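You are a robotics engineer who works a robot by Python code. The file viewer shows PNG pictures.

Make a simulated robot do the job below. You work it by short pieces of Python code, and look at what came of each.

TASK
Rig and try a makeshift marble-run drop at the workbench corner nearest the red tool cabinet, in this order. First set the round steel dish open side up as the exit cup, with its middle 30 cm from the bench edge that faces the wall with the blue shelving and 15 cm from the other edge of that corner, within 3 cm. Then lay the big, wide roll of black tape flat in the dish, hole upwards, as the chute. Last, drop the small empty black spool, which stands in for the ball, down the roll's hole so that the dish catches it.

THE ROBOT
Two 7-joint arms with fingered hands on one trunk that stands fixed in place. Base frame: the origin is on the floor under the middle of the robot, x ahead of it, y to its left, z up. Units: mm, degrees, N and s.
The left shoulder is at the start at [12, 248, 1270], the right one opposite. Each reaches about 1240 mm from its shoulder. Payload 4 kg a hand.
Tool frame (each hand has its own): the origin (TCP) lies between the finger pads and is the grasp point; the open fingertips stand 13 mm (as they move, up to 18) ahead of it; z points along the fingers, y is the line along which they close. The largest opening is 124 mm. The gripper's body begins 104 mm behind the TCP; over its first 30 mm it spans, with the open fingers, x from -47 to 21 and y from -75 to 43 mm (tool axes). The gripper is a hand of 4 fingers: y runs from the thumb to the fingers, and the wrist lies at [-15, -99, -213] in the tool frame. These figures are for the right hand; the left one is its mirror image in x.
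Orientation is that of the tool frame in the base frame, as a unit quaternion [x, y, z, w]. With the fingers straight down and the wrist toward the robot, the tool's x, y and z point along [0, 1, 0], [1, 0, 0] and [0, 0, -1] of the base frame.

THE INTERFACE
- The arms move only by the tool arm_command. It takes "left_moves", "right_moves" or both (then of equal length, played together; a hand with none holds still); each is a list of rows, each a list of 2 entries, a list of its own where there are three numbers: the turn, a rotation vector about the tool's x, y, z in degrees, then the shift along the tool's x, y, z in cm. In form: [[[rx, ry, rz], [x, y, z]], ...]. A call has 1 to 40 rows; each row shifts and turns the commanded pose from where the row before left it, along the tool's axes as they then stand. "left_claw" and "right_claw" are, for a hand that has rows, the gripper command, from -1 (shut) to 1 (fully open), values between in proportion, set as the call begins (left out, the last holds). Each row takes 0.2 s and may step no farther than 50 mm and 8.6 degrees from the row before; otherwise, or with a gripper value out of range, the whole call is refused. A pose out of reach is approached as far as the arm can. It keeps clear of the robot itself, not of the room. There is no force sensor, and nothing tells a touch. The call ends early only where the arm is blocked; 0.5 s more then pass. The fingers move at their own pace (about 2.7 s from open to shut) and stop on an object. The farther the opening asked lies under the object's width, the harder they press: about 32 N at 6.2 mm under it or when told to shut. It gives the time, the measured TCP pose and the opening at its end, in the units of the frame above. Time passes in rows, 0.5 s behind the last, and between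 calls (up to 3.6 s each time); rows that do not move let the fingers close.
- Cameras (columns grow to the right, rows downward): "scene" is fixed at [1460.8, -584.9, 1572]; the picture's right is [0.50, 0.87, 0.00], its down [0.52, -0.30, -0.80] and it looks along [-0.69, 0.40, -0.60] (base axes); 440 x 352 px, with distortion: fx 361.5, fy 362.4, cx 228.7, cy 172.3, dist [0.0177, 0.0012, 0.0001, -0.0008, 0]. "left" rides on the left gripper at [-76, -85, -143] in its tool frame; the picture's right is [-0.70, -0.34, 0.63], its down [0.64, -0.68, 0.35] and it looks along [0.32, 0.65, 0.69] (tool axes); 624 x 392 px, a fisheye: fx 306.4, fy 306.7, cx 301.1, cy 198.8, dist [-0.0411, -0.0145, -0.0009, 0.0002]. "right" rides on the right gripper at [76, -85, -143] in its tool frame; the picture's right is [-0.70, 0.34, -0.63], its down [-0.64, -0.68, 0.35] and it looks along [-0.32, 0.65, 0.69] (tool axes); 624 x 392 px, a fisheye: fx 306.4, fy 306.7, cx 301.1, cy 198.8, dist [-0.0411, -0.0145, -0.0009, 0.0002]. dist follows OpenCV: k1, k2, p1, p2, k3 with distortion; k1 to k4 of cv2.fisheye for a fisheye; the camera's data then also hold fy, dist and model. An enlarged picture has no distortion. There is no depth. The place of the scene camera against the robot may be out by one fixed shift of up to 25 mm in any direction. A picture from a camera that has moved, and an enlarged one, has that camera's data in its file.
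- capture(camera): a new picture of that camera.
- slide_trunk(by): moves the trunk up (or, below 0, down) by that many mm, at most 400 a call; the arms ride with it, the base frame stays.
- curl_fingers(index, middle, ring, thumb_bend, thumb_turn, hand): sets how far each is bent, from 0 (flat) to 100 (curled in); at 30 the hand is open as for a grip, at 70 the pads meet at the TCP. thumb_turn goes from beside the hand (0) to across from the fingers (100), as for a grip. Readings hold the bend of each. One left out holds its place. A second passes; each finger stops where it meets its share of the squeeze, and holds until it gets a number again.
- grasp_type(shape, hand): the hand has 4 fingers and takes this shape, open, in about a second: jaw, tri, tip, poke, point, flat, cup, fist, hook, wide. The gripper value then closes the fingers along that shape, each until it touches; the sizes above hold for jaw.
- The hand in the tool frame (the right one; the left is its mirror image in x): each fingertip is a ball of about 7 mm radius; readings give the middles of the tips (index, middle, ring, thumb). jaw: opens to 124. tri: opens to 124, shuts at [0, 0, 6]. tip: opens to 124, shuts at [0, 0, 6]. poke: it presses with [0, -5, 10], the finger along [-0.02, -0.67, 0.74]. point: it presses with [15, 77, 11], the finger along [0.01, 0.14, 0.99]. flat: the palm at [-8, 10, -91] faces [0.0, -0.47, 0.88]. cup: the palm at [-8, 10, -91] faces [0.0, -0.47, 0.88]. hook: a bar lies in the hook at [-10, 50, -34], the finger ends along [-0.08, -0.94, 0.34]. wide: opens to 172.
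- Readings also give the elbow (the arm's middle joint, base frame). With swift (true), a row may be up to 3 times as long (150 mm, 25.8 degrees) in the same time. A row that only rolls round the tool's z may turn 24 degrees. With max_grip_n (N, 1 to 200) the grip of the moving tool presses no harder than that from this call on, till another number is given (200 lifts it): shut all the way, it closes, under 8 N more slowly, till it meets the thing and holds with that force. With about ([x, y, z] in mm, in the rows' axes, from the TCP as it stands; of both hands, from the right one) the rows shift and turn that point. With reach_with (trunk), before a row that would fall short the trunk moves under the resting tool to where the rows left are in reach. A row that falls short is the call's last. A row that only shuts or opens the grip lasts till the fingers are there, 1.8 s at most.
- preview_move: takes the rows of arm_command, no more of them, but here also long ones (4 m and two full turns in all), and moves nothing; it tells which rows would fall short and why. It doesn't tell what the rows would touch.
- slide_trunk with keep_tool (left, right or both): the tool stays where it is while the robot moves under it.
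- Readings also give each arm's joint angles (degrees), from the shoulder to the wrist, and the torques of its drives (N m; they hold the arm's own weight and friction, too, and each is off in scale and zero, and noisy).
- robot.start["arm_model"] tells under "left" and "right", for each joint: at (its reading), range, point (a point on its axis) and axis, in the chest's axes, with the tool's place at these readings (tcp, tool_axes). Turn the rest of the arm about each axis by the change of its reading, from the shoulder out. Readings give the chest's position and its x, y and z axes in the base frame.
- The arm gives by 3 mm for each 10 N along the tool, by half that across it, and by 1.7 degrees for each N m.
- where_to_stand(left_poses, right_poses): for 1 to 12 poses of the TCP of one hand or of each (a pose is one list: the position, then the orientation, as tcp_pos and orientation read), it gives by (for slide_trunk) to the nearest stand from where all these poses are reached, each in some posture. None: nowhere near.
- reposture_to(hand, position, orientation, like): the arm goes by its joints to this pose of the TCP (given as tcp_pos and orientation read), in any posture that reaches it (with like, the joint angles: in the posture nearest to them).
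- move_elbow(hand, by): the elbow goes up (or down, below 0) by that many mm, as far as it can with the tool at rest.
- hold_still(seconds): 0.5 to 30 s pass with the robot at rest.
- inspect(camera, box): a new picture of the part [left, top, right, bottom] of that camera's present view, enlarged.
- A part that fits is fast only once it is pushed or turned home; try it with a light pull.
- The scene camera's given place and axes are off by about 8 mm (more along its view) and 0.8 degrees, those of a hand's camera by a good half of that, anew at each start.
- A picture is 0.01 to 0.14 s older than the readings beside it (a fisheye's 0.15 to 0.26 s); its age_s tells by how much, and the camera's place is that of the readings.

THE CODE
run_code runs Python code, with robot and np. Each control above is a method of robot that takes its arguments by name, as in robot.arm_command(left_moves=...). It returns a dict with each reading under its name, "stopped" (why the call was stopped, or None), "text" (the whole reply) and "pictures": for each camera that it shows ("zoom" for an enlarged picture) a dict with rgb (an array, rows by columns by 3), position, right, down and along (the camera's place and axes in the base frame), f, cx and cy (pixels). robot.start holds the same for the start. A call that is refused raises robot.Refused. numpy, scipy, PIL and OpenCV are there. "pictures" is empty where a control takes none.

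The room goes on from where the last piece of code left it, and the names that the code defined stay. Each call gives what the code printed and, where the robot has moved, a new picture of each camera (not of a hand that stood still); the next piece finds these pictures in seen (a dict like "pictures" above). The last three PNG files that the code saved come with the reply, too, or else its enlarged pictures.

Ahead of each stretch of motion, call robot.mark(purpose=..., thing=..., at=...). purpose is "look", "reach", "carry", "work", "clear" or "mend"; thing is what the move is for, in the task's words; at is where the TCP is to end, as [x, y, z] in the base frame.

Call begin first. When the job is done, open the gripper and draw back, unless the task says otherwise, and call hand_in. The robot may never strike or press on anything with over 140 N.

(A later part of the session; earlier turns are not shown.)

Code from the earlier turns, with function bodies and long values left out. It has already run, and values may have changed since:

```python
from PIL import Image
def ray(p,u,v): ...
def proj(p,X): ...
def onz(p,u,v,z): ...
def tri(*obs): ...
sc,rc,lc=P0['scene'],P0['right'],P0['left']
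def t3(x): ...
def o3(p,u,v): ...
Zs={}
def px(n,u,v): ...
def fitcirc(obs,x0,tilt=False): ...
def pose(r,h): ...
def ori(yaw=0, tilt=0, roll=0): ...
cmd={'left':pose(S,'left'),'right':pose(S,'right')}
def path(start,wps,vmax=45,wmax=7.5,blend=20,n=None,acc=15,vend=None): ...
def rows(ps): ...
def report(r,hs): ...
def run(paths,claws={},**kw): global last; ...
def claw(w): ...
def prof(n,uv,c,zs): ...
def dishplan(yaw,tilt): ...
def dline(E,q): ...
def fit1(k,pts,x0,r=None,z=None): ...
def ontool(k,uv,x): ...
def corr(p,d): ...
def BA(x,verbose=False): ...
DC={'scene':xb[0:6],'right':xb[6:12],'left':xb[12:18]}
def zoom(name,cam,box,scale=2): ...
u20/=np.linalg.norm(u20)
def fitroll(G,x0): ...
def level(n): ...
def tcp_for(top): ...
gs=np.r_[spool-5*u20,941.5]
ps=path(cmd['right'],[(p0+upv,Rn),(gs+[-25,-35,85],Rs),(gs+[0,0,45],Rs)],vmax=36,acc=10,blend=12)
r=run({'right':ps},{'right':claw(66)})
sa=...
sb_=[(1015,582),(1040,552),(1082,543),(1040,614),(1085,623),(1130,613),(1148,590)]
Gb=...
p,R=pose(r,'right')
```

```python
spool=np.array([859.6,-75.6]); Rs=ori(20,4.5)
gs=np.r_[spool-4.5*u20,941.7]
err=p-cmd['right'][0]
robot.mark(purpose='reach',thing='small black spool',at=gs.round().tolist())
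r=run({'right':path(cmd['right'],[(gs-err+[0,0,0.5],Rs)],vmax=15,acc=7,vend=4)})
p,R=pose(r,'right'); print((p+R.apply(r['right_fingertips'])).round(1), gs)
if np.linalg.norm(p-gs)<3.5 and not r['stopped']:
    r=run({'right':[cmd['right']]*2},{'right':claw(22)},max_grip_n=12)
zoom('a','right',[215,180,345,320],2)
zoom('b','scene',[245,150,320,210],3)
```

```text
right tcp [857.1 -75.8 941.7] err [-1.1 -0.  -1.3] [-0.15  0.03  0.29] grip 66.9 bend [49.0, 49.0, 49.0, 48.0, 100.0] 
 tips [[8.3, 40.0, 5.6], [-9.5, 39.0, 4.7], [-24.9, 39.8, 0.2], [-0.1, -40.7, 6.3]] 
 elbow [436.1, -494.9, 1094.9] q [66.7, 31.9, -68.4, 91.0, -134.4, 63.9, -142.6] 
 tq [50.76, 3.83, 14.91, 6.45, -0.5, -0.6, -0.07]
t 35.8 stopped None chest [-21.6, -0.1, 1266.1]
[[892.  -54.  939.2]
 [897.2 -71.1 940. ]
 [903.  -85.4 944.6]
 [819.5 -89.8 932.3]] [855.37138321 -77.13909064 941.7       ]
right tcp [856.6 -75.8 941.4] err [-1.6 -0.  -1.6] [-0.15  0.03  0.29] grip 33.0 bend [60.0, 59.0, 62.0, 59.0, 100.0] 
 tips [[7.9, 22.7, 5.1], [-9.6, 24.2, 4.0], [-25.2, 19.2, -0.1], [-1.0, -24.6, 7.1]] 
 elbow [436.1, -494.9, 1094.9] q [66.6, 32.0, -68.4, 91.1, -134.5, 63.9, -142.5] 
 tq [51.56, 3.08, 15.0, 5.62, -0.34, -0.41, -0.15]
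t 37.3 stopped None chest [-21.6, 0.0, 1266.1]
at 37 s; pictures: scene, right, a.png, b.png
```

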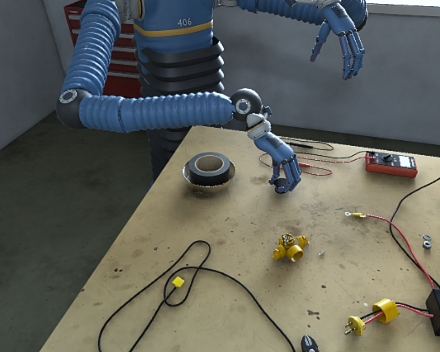

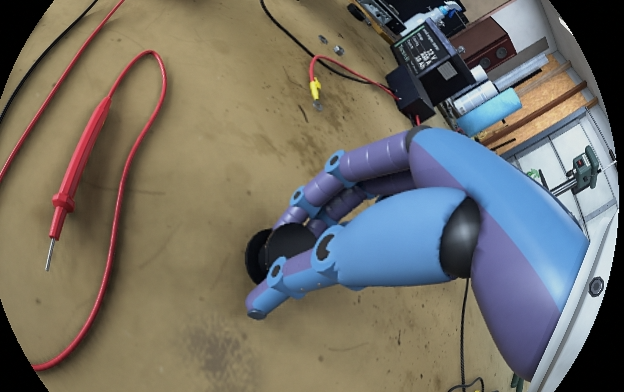

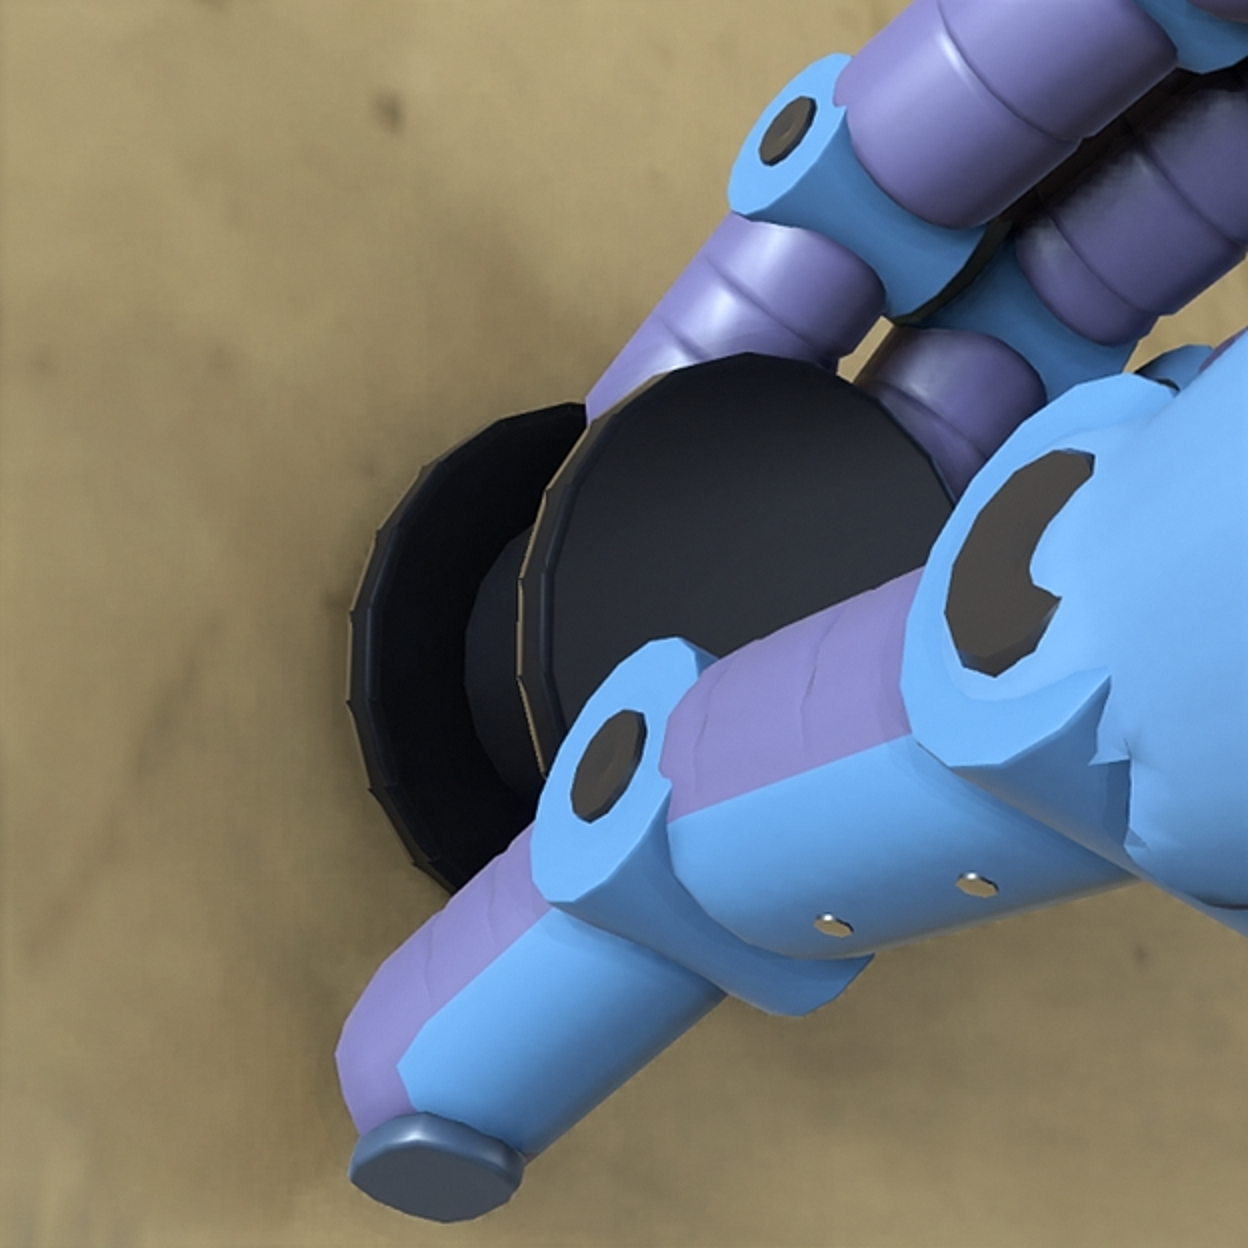

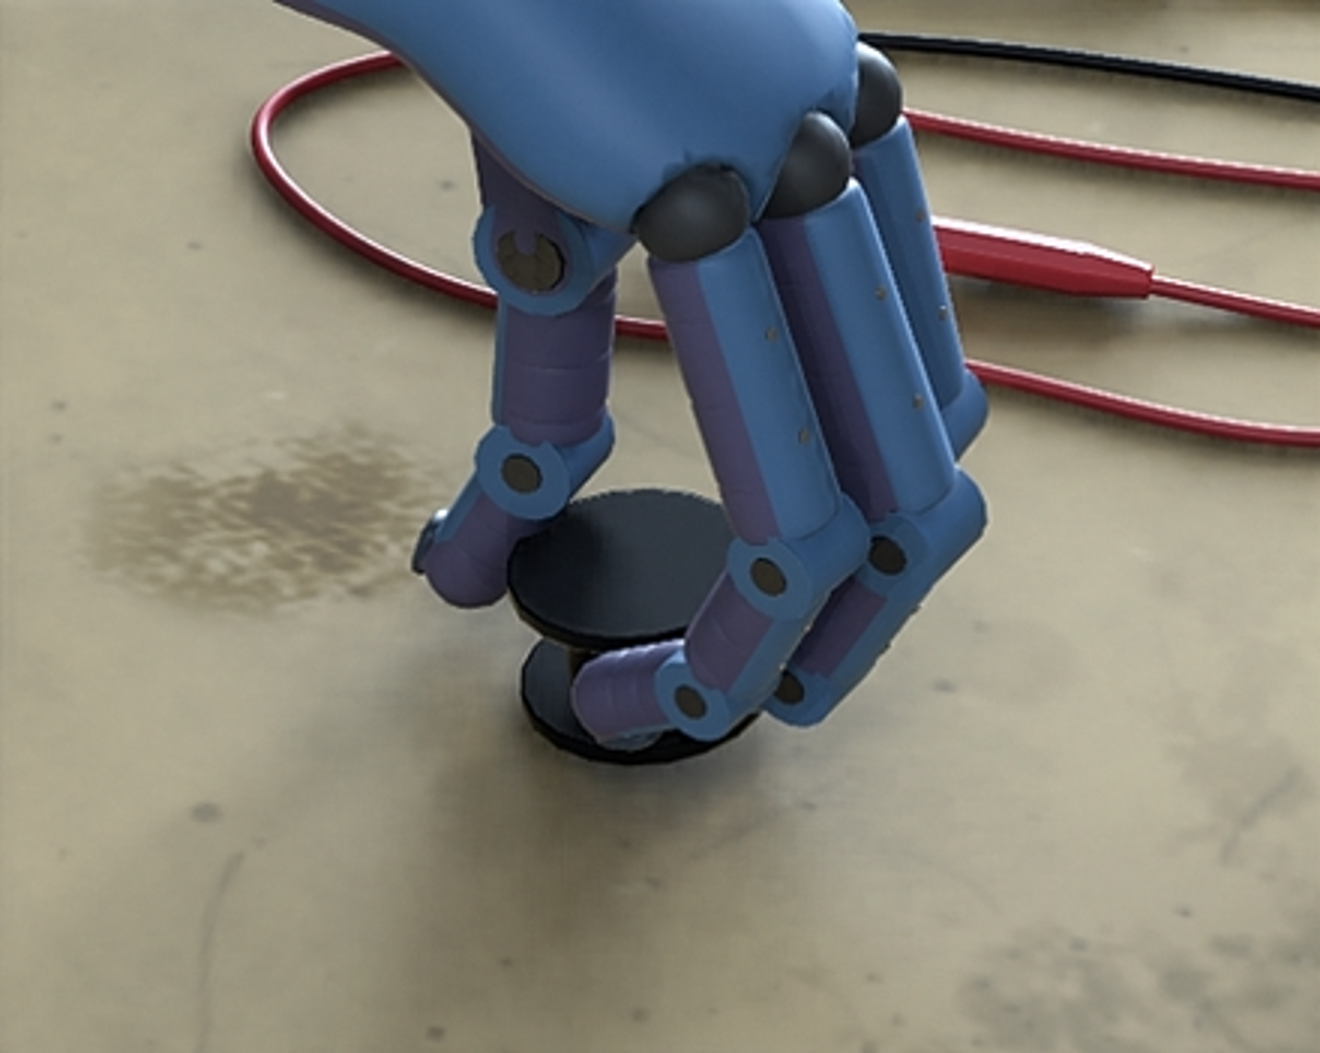

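```python
hole=np.array([727.,-225.]); p,R=pose(r,'right')
gh=np.r_[hole-4.5*u20,1011.]+[1,0.5,2]
p0=cmd['right'][0]
ps=path(cmd['right'],[(p0+[-5,-6,75],Rs),(gh+[18,20,16],Rs),(gh,Rs)],vmax=30,acc=7,blend=14)
print(np.array([q[0] for q in ps]).round())
pv=robot.preview_move(right_moves=rows(ps))['text']; print(pv)
if pv.startswith('every'):
    robot.mark(purpose='carry',thing='small black spool',at=gh.round().tolist())
    r=run({'right':ps})
    zoom('a','right',[150,180,350,380],2)
    zoom('b','scene',[160,115,265,199],3)
```

```text
[[ 858.  -76.  943.]
 [ 858.  -76.  949.]
 [ 857.  -77.  961.]
 [ 856.  -79.  980.]
 [ 853.  -82. 1005.]
 [ 841.  -95. 1018.]
 [ 822. -117. 1021.]
 [ 802. -138. 1023.]
 [ 783. -160. 1025.]
 [ 763. -182. 1027.]
 [ 746. -201. 1027.]
 [ 734. -214. 1022.]
 [ 727. -222. 1016.]
 [ 724. -226. 1013.]]
every row is in reach
right fingertips at the last pose, as now bent (base frame): [[742.0, -211.0, 1008.0], [748.0, -227.0, 1009.0], [749.0, -243.0, 1012.0], [701.0, -235.0, 1002.0]]
right tcp [ 722.2 -226.9 1011.1] err [-1.6 -0.9 -1.9] [-0.12 -0.13  0.29] grip 30.9 bend [60.0, 60.0, 64.0, 60.0, 100.0] 
 tips [[7.7, 21.9, 5.7], [-9.7, 22.8, 5.3], [-25.1, 17.0, -0.9], [-0.1, -23.0, 7.4]] 
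 elbow [320.4, -649.6, 1138.0] q [64.4, 54.0, -63.4, 114.5, -126.9, 66.8, -141.6] 
 tq [41.13, 9.49, 15.49, 3.99, -0.47, -0.49, -0.09]
t 40.9 stopped None chest [-22.3, -1.2, 1269.9]
at 41 s; pictures: scene, right, a.png, b.png
```

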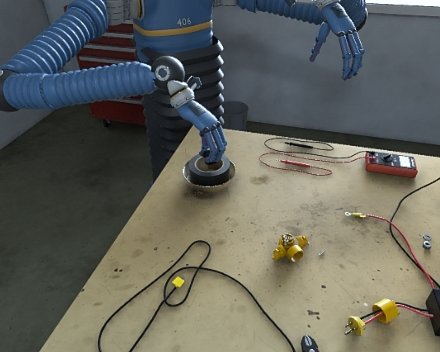

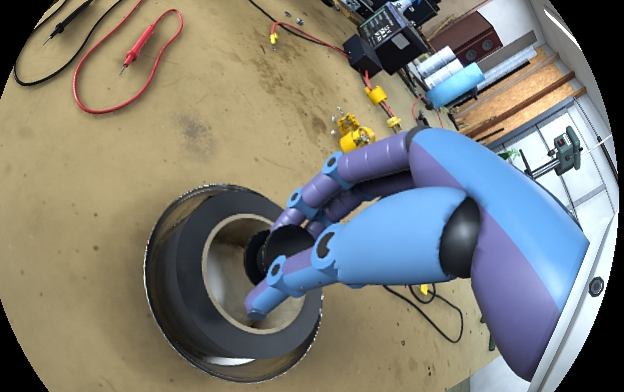

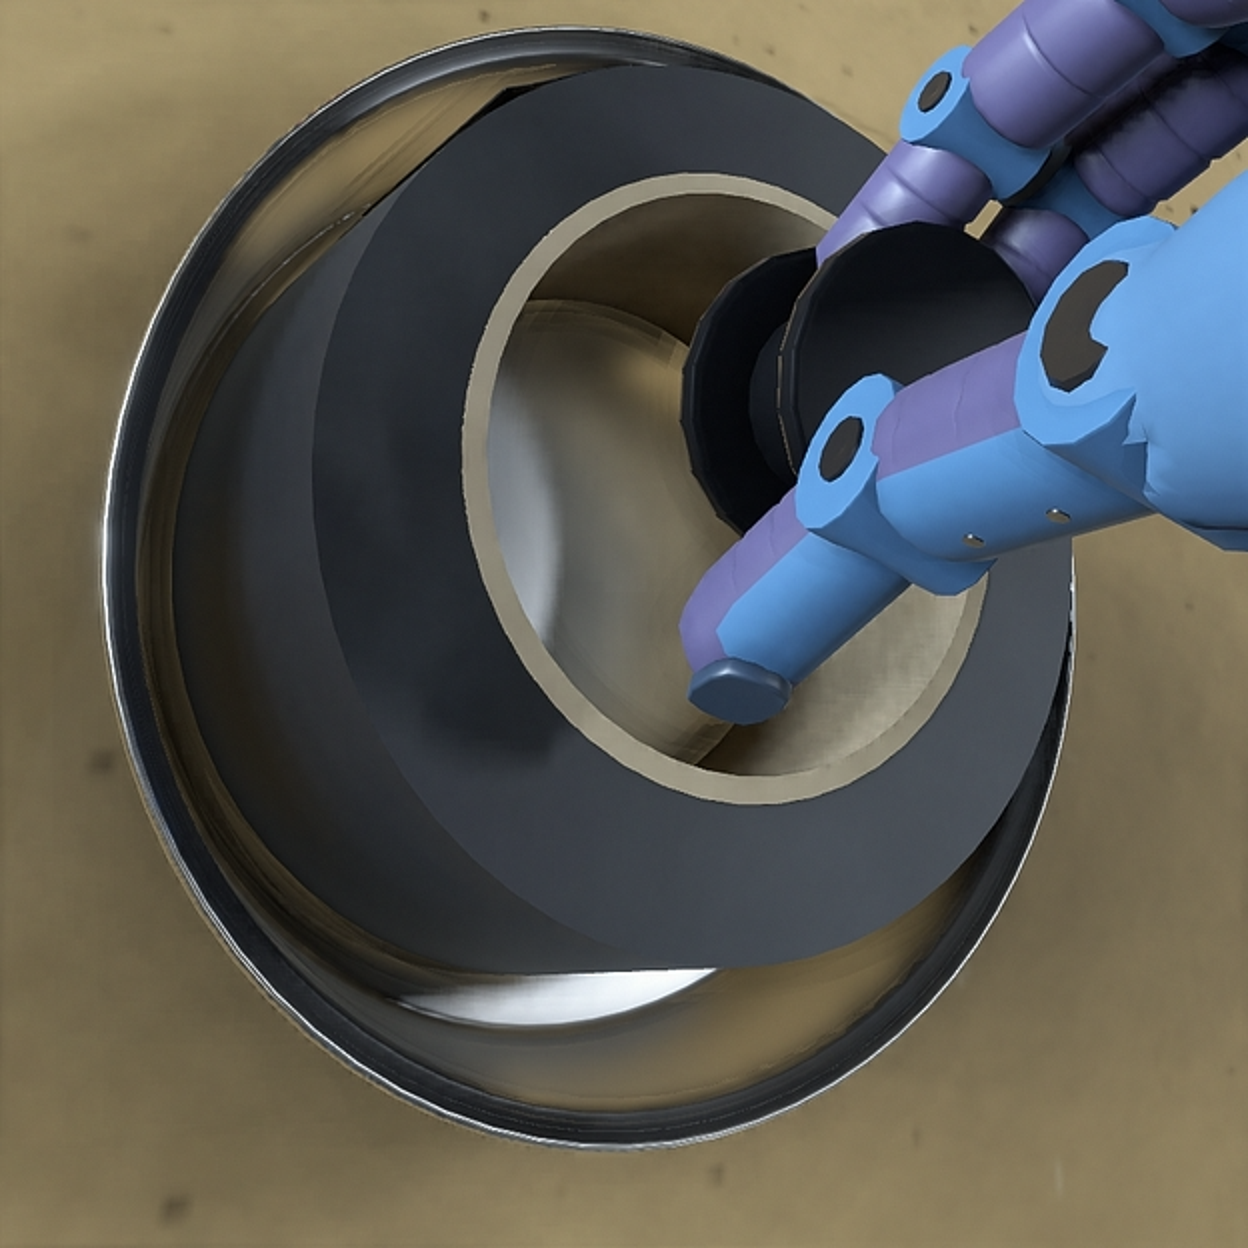

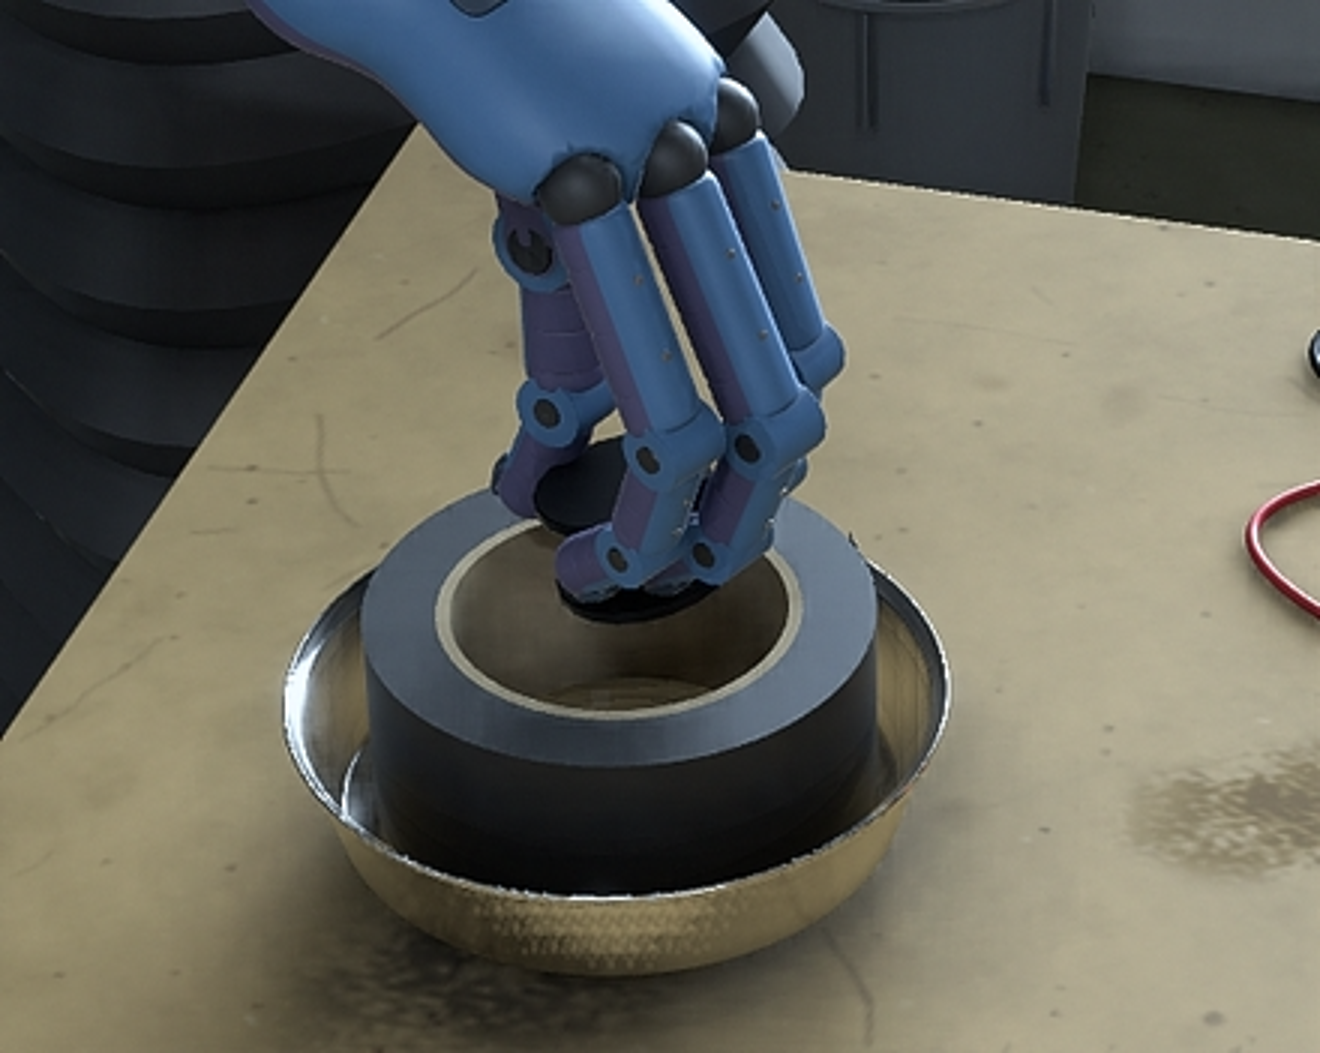

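```python
Ga=[('a',57.5,0,[(670,65),(560,82),(450,143),(365,255),(320,380),(314,520),(345,670),(420,815),(520,905),(630,955),(730,968),(850,942),(960,865),(1040,740),(780,85),(870,140)]),
('a',37.5,0,[(700,194),(610,218),(540,280),(495,380),(488,500),(520,610),(590,705),(680,762),(760,776),(860,750),(935,675),(790,212)]),
('a',57.5,-47.6,[(260,320),(195,440),(173,580),(200,730),(280,865),(380,938),(480,969)])]
Gb=[('b',57.5,0,[(362,620),(400,540),(470,496),(400,700),(490,750),(610,767),(740,748),(840,692),(877,620),(840,535)])]
c_,n_=fitroll(Ga+Gb,[727,-225,983])
da=[(570,26),(440,48),(320,108),(220,205),(145,340),(105,490),(105,640),(140,795),(210,930),(310,1045),(430,1118),(600,1151),(750,1130),(880,1055),(980,935),(1050,780),(1076,620),(700,45)]
db=[(282,700),(310,625),(300,778),(370,845),(480,887),(600,899),(730,884),(840,836),(920,767),(952,690),(930,620)]
x,e=fitcirc({'a':da,'b':db},[730,-231,964,75],True); print(x.tolist(),e)
zb=922
EA=np.array([onz(Zs['roll_s'],*px('roll_s',154,360),zb),onz(Zs['b'],*px('b',1318,241),zb),onz(*o3(corr(sc,DC['scene']),1320,471),zb)])[:,:2]
EB=np.array([onz(Zs['roll_s'],*px('roll_s',154,360),zb),onz(Zs['b'],*px('b',2,740),zb),onz(*o3(corr(sc,DC['scene']),118,1055),zb)])[:,:2]
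print('from shelving-side edge',dline(EA,x[:2]),'from other edge',dline(EB,x[:2]))
G=[('a',19.7,0,[(915,222),(965,232),(1005,265),(1035,305),(870,232),(825,265),(800,310),(790,370),(797,430)]),('a',19.7,-24.7,[(775,256),(730,283),(698,320),(682,370),(682,425),(695,478),(720,520)]),('b',19.7,0,[(535,490),(560,462),(610,439),(548,515)]),('b',19.7,-24.7,[(565,600),(600,620),(650,620),(700,600)])]
cs,ns=fitroll(G,[724,-226,1017]); print('spool middle',cs-12.3*ns)
```

```text
top centre [ 727.5 -223.7  982.5] n [-0.001 -0.011  1.   ] tilt 0.6 toward -97.0 rms 0.84
[728.742, -226.834, 962.95, 75.068, -0.004, -0.03] 0.9
from shelving-side edge 294.1458144924462 from other edge 152.87057310570182
top centre [ 728.2 -223.1 1017.6] n [-0.164 -0.121  0.979] tilt 11.8 toward -144.0 rms 0.3
spool middle [ 730.21698332 -221.65585831 1005.51666402]
at 41 s; pictures: none, as the robot has not moved
```

```python
robot.mark(purpose='work',thing='small black spool',at=cmd['right'][0].round().tolist())
r=run({'right':[cmd['right']]*2},{'right':claw(72)},max_grip_n=200)
zoom('a','right',[150,180,350,380],2)
zoom('b','scene',[160,115,265,199],3)
```

```text
right tcp [ 722.3 -226.8 1011.2] err [-1.5 -0.8 -1.8] [-0.12 -0.13  0.29] grip 71.6 bend [47.0, 47.0, 47.0, 47.0, 99.0] 
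 tips [[9.0, 42.9, 5.0], [-8.3, 42.2, 4.7], [-24.5, 43.5, 0.7], [0.6, -43.7, 4.8]] 
 elbow [320.4, -649.6, 1138.0] q [64.4, 54.0, -63.4, 114.5, -126.9, 66.8, -141.6] 
 tq [40.23, 9.04, 15.22, 4.22, -0.42, -0.48, -0.14]
t 42.5 stopped None chest [-22.3, -1.2, 1269.9]
at 43 s; pictures: scene, right, a.png, b.png
```

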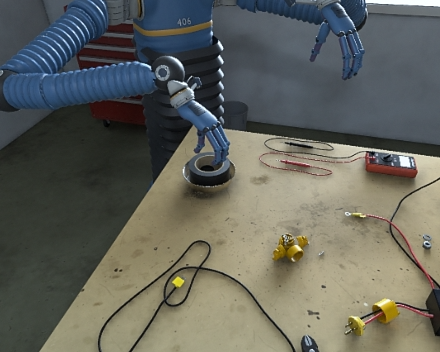

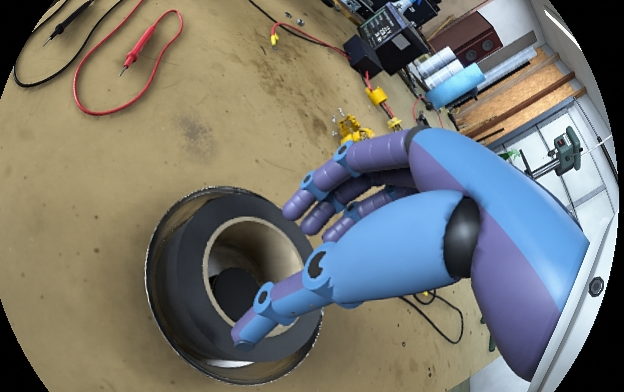

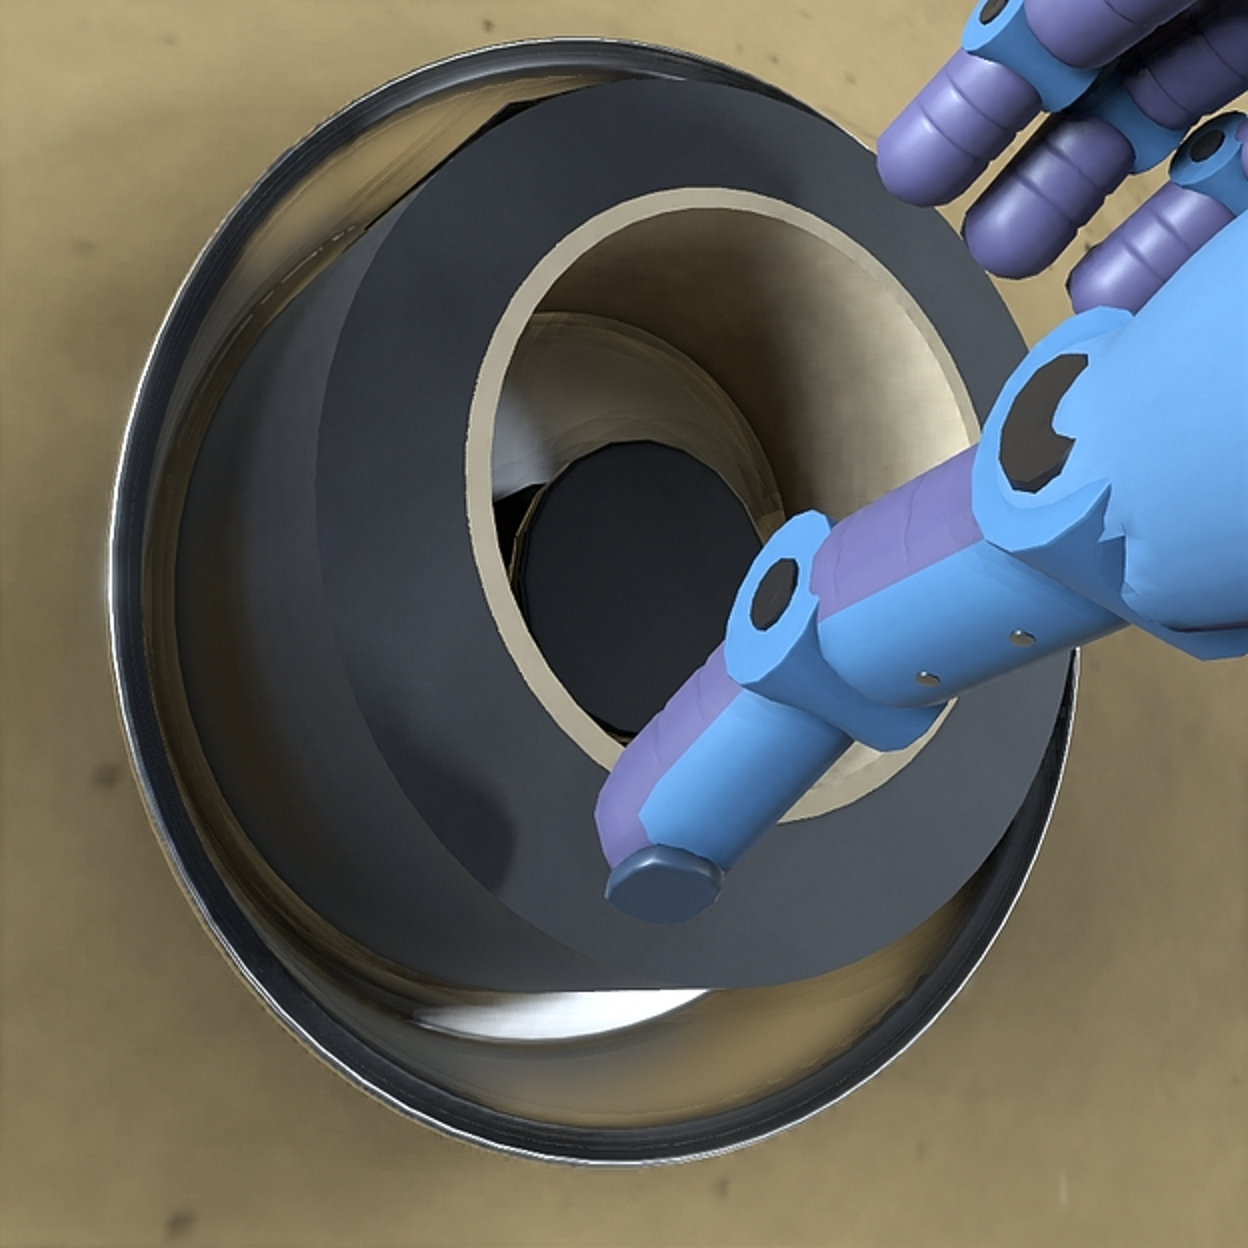

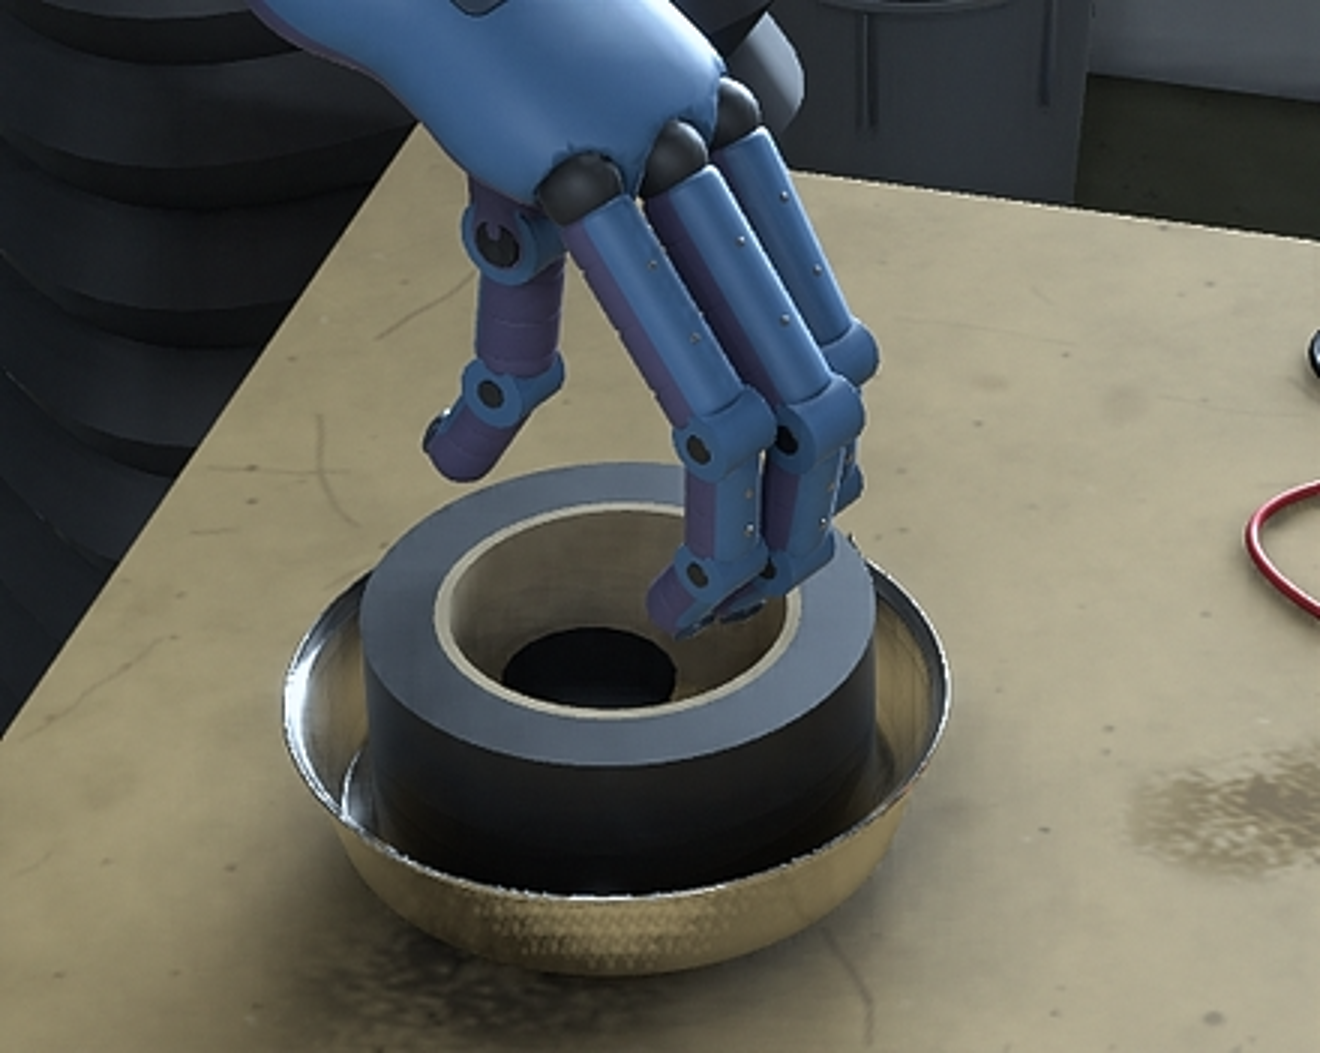

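```python
p0=cmd['right'][0]; end=p0+[-70,-60,165]
ps=path(cmd['right'],[(p0+[-5,-4,70],Rs),(end,ori(15,3))],vmax=40,acc=12,blend=20)
pv=robot.preview_move(right_moves=rows(ps))['text']; print(pv)
if pv.startswith('every'):
    robot.mark(purpose='clear',thing='marble-run drop',at=end.round().tolist())
    r=run({'right':ps},{'right':1})
    zoom('a','right',[110,170,270,320],2)
    zoom('b','scene',[160,115,265,199],3)
    now=robot.capture(camera='scene')['pictures']['scene']['rgb']
    Image.fromarray(np.concatenate([sc['rgb'],now],1)).resize((1760,704),Image.LANCZOS).save('cmp.png')
```

```text
every row is in reach
right fingertips at the last pose, as now bent (base frame): [[691.0, -268.0, 1173.0], [695.0, -284.0, 1173.0], [700.0, -299.0, 1177.0], [609.0, -298.0, 1168.0]]
right tcp [ 652.2 -286.4 1173.5] err [-1.6 -0.4 -4.5] [-0.25 -0.55  0.36] grip 115.6 bend [30.0, 30.0, 30.0, 11.0, 98.0] 
 tips [[7.8, 69.0, 4.9], [-9.0, 69.4, 4.7], [-26.1, 69.5, 0.3], [-0.2, -68.8, 1.1]] 
 elbow [279.3, -692.5, 1215.0] q [74.3, 61.9, -56.1, 122.2, -113.3, 80.1, -139.3] 
 tq [36.34, 6.16, 14.17, -0.18, -0.42, -0.48, -0.12]
t 44.5 stopped None chest [-22.7, -1.7, 1269.9]
at 48 s; pictures: scene, right, a.png, b.png, cmp.png
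```

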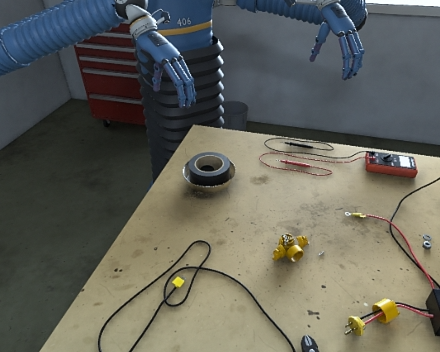

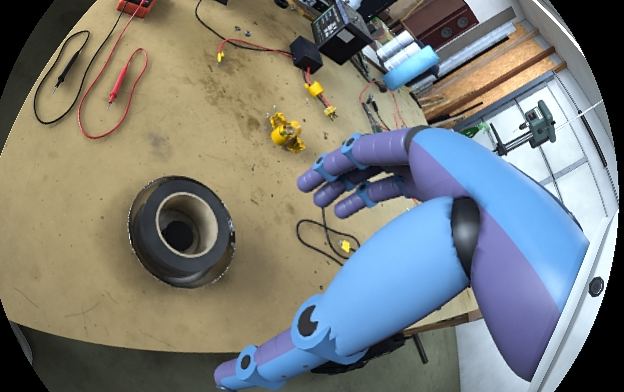

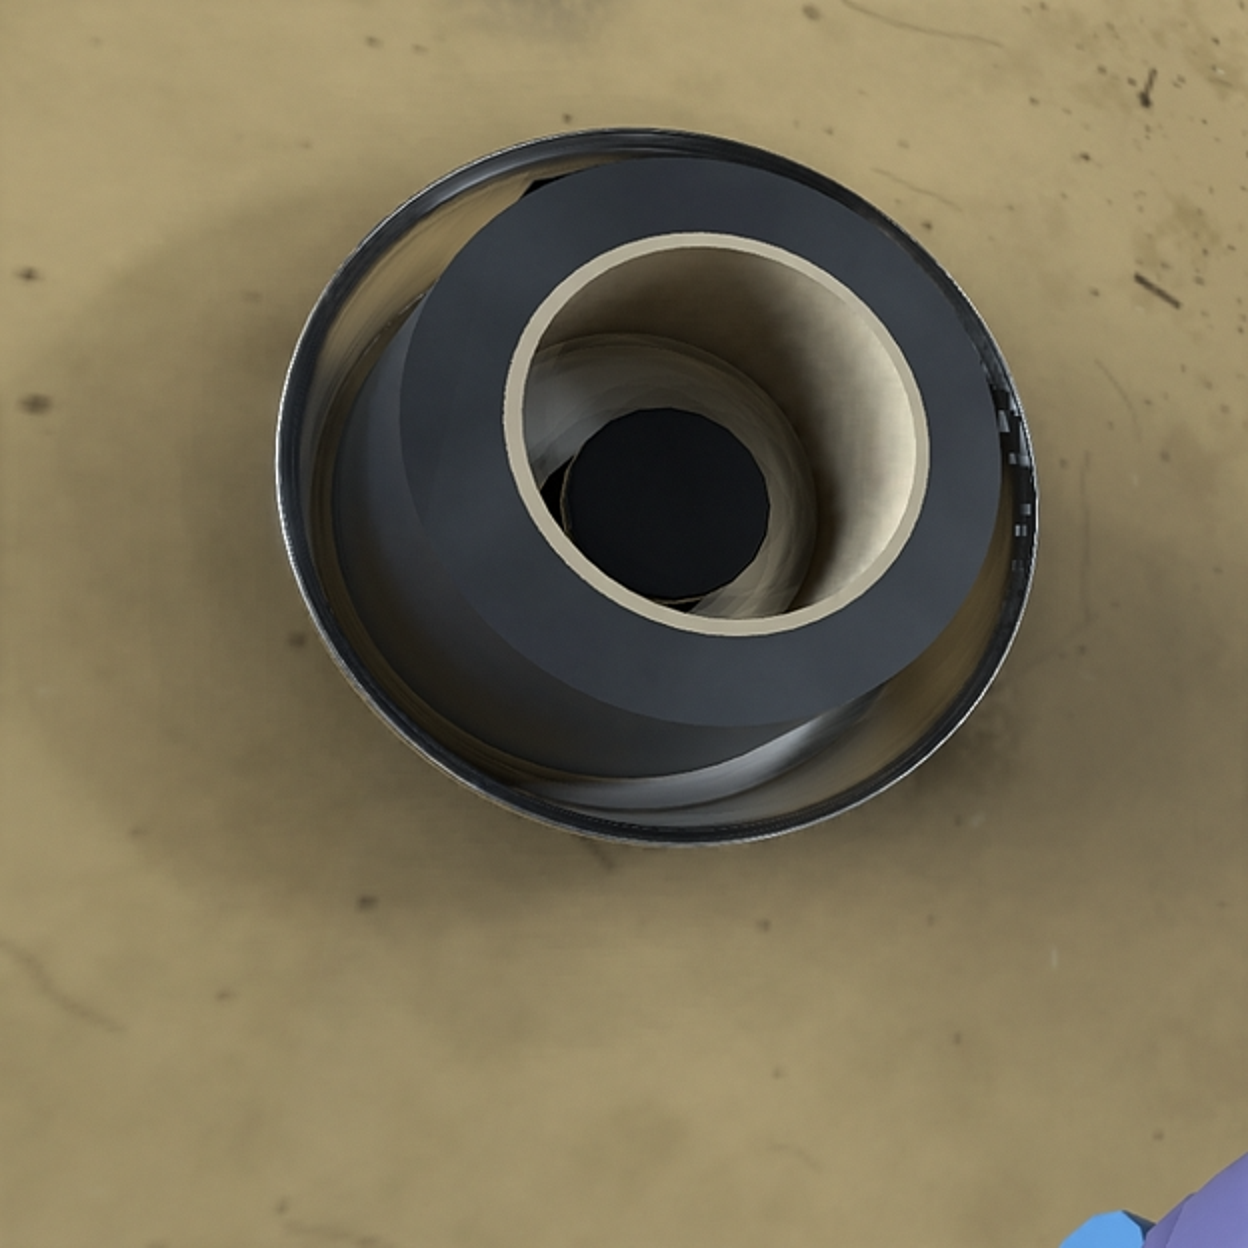

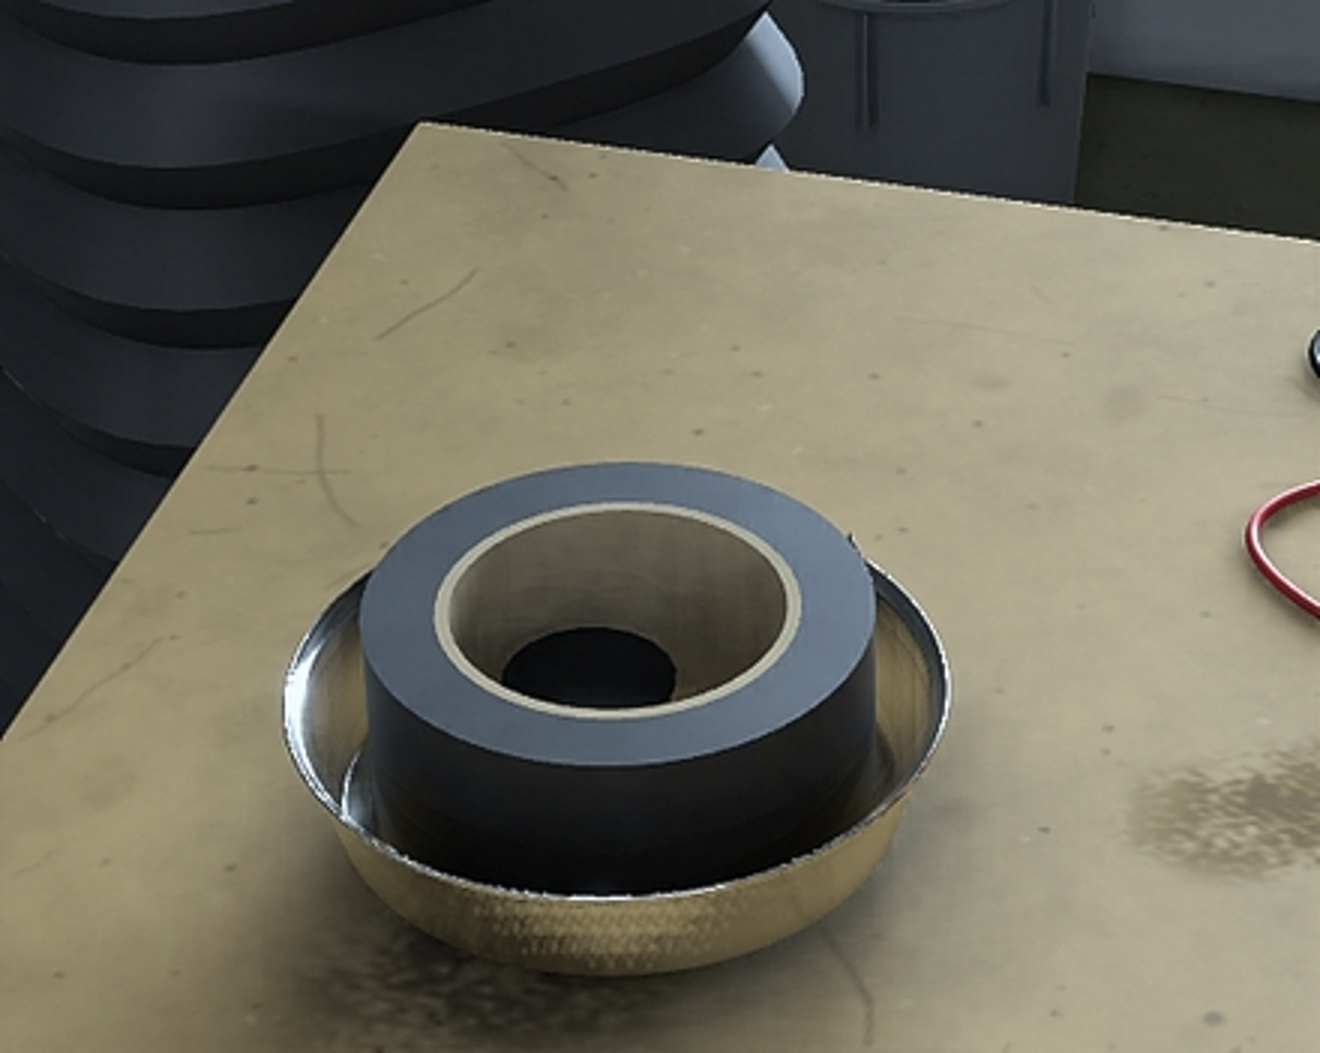

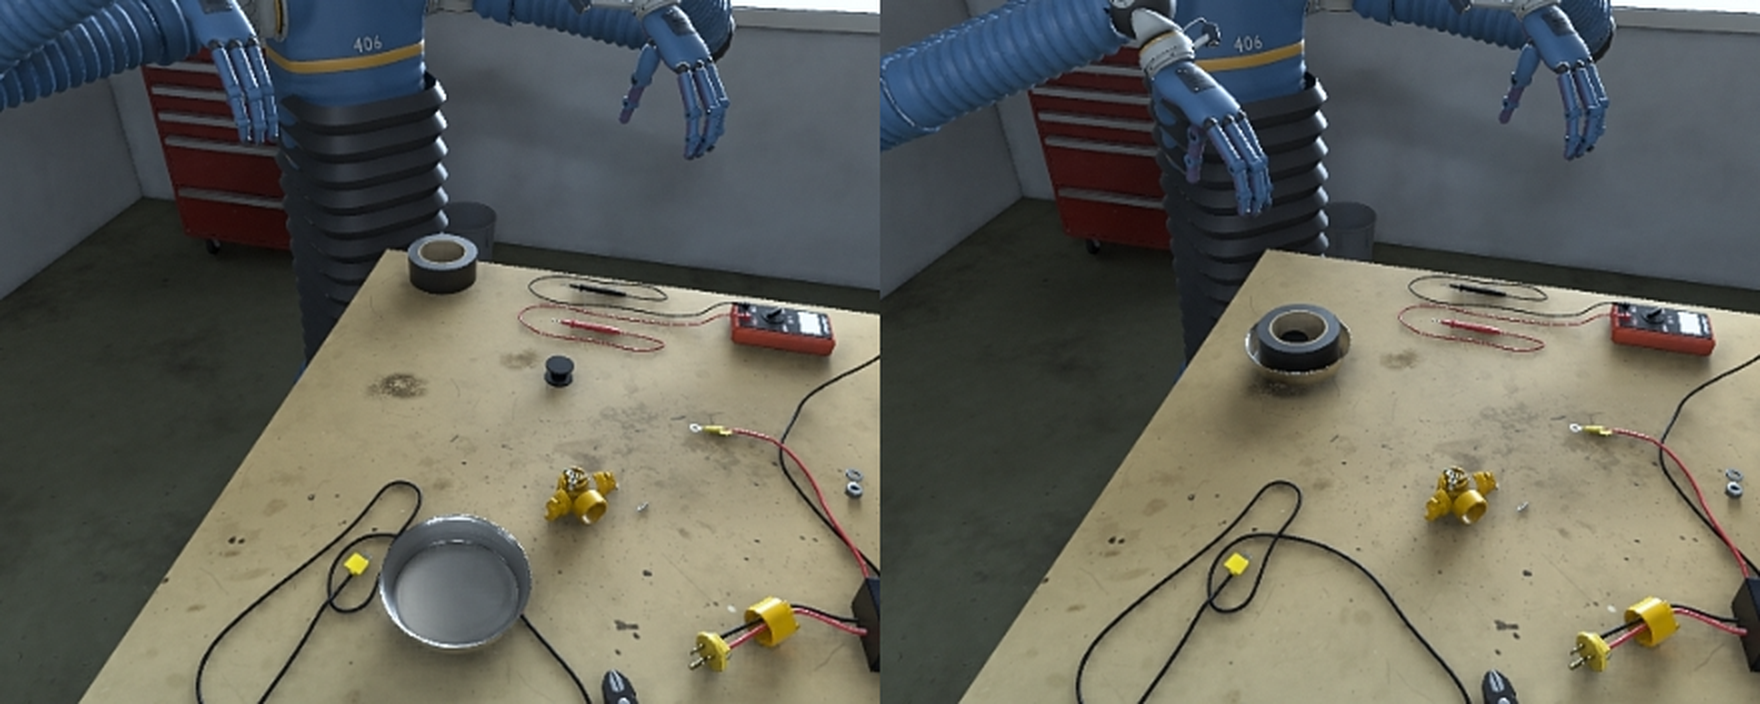

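Request:
hand_in()

```text
Handed in.
```

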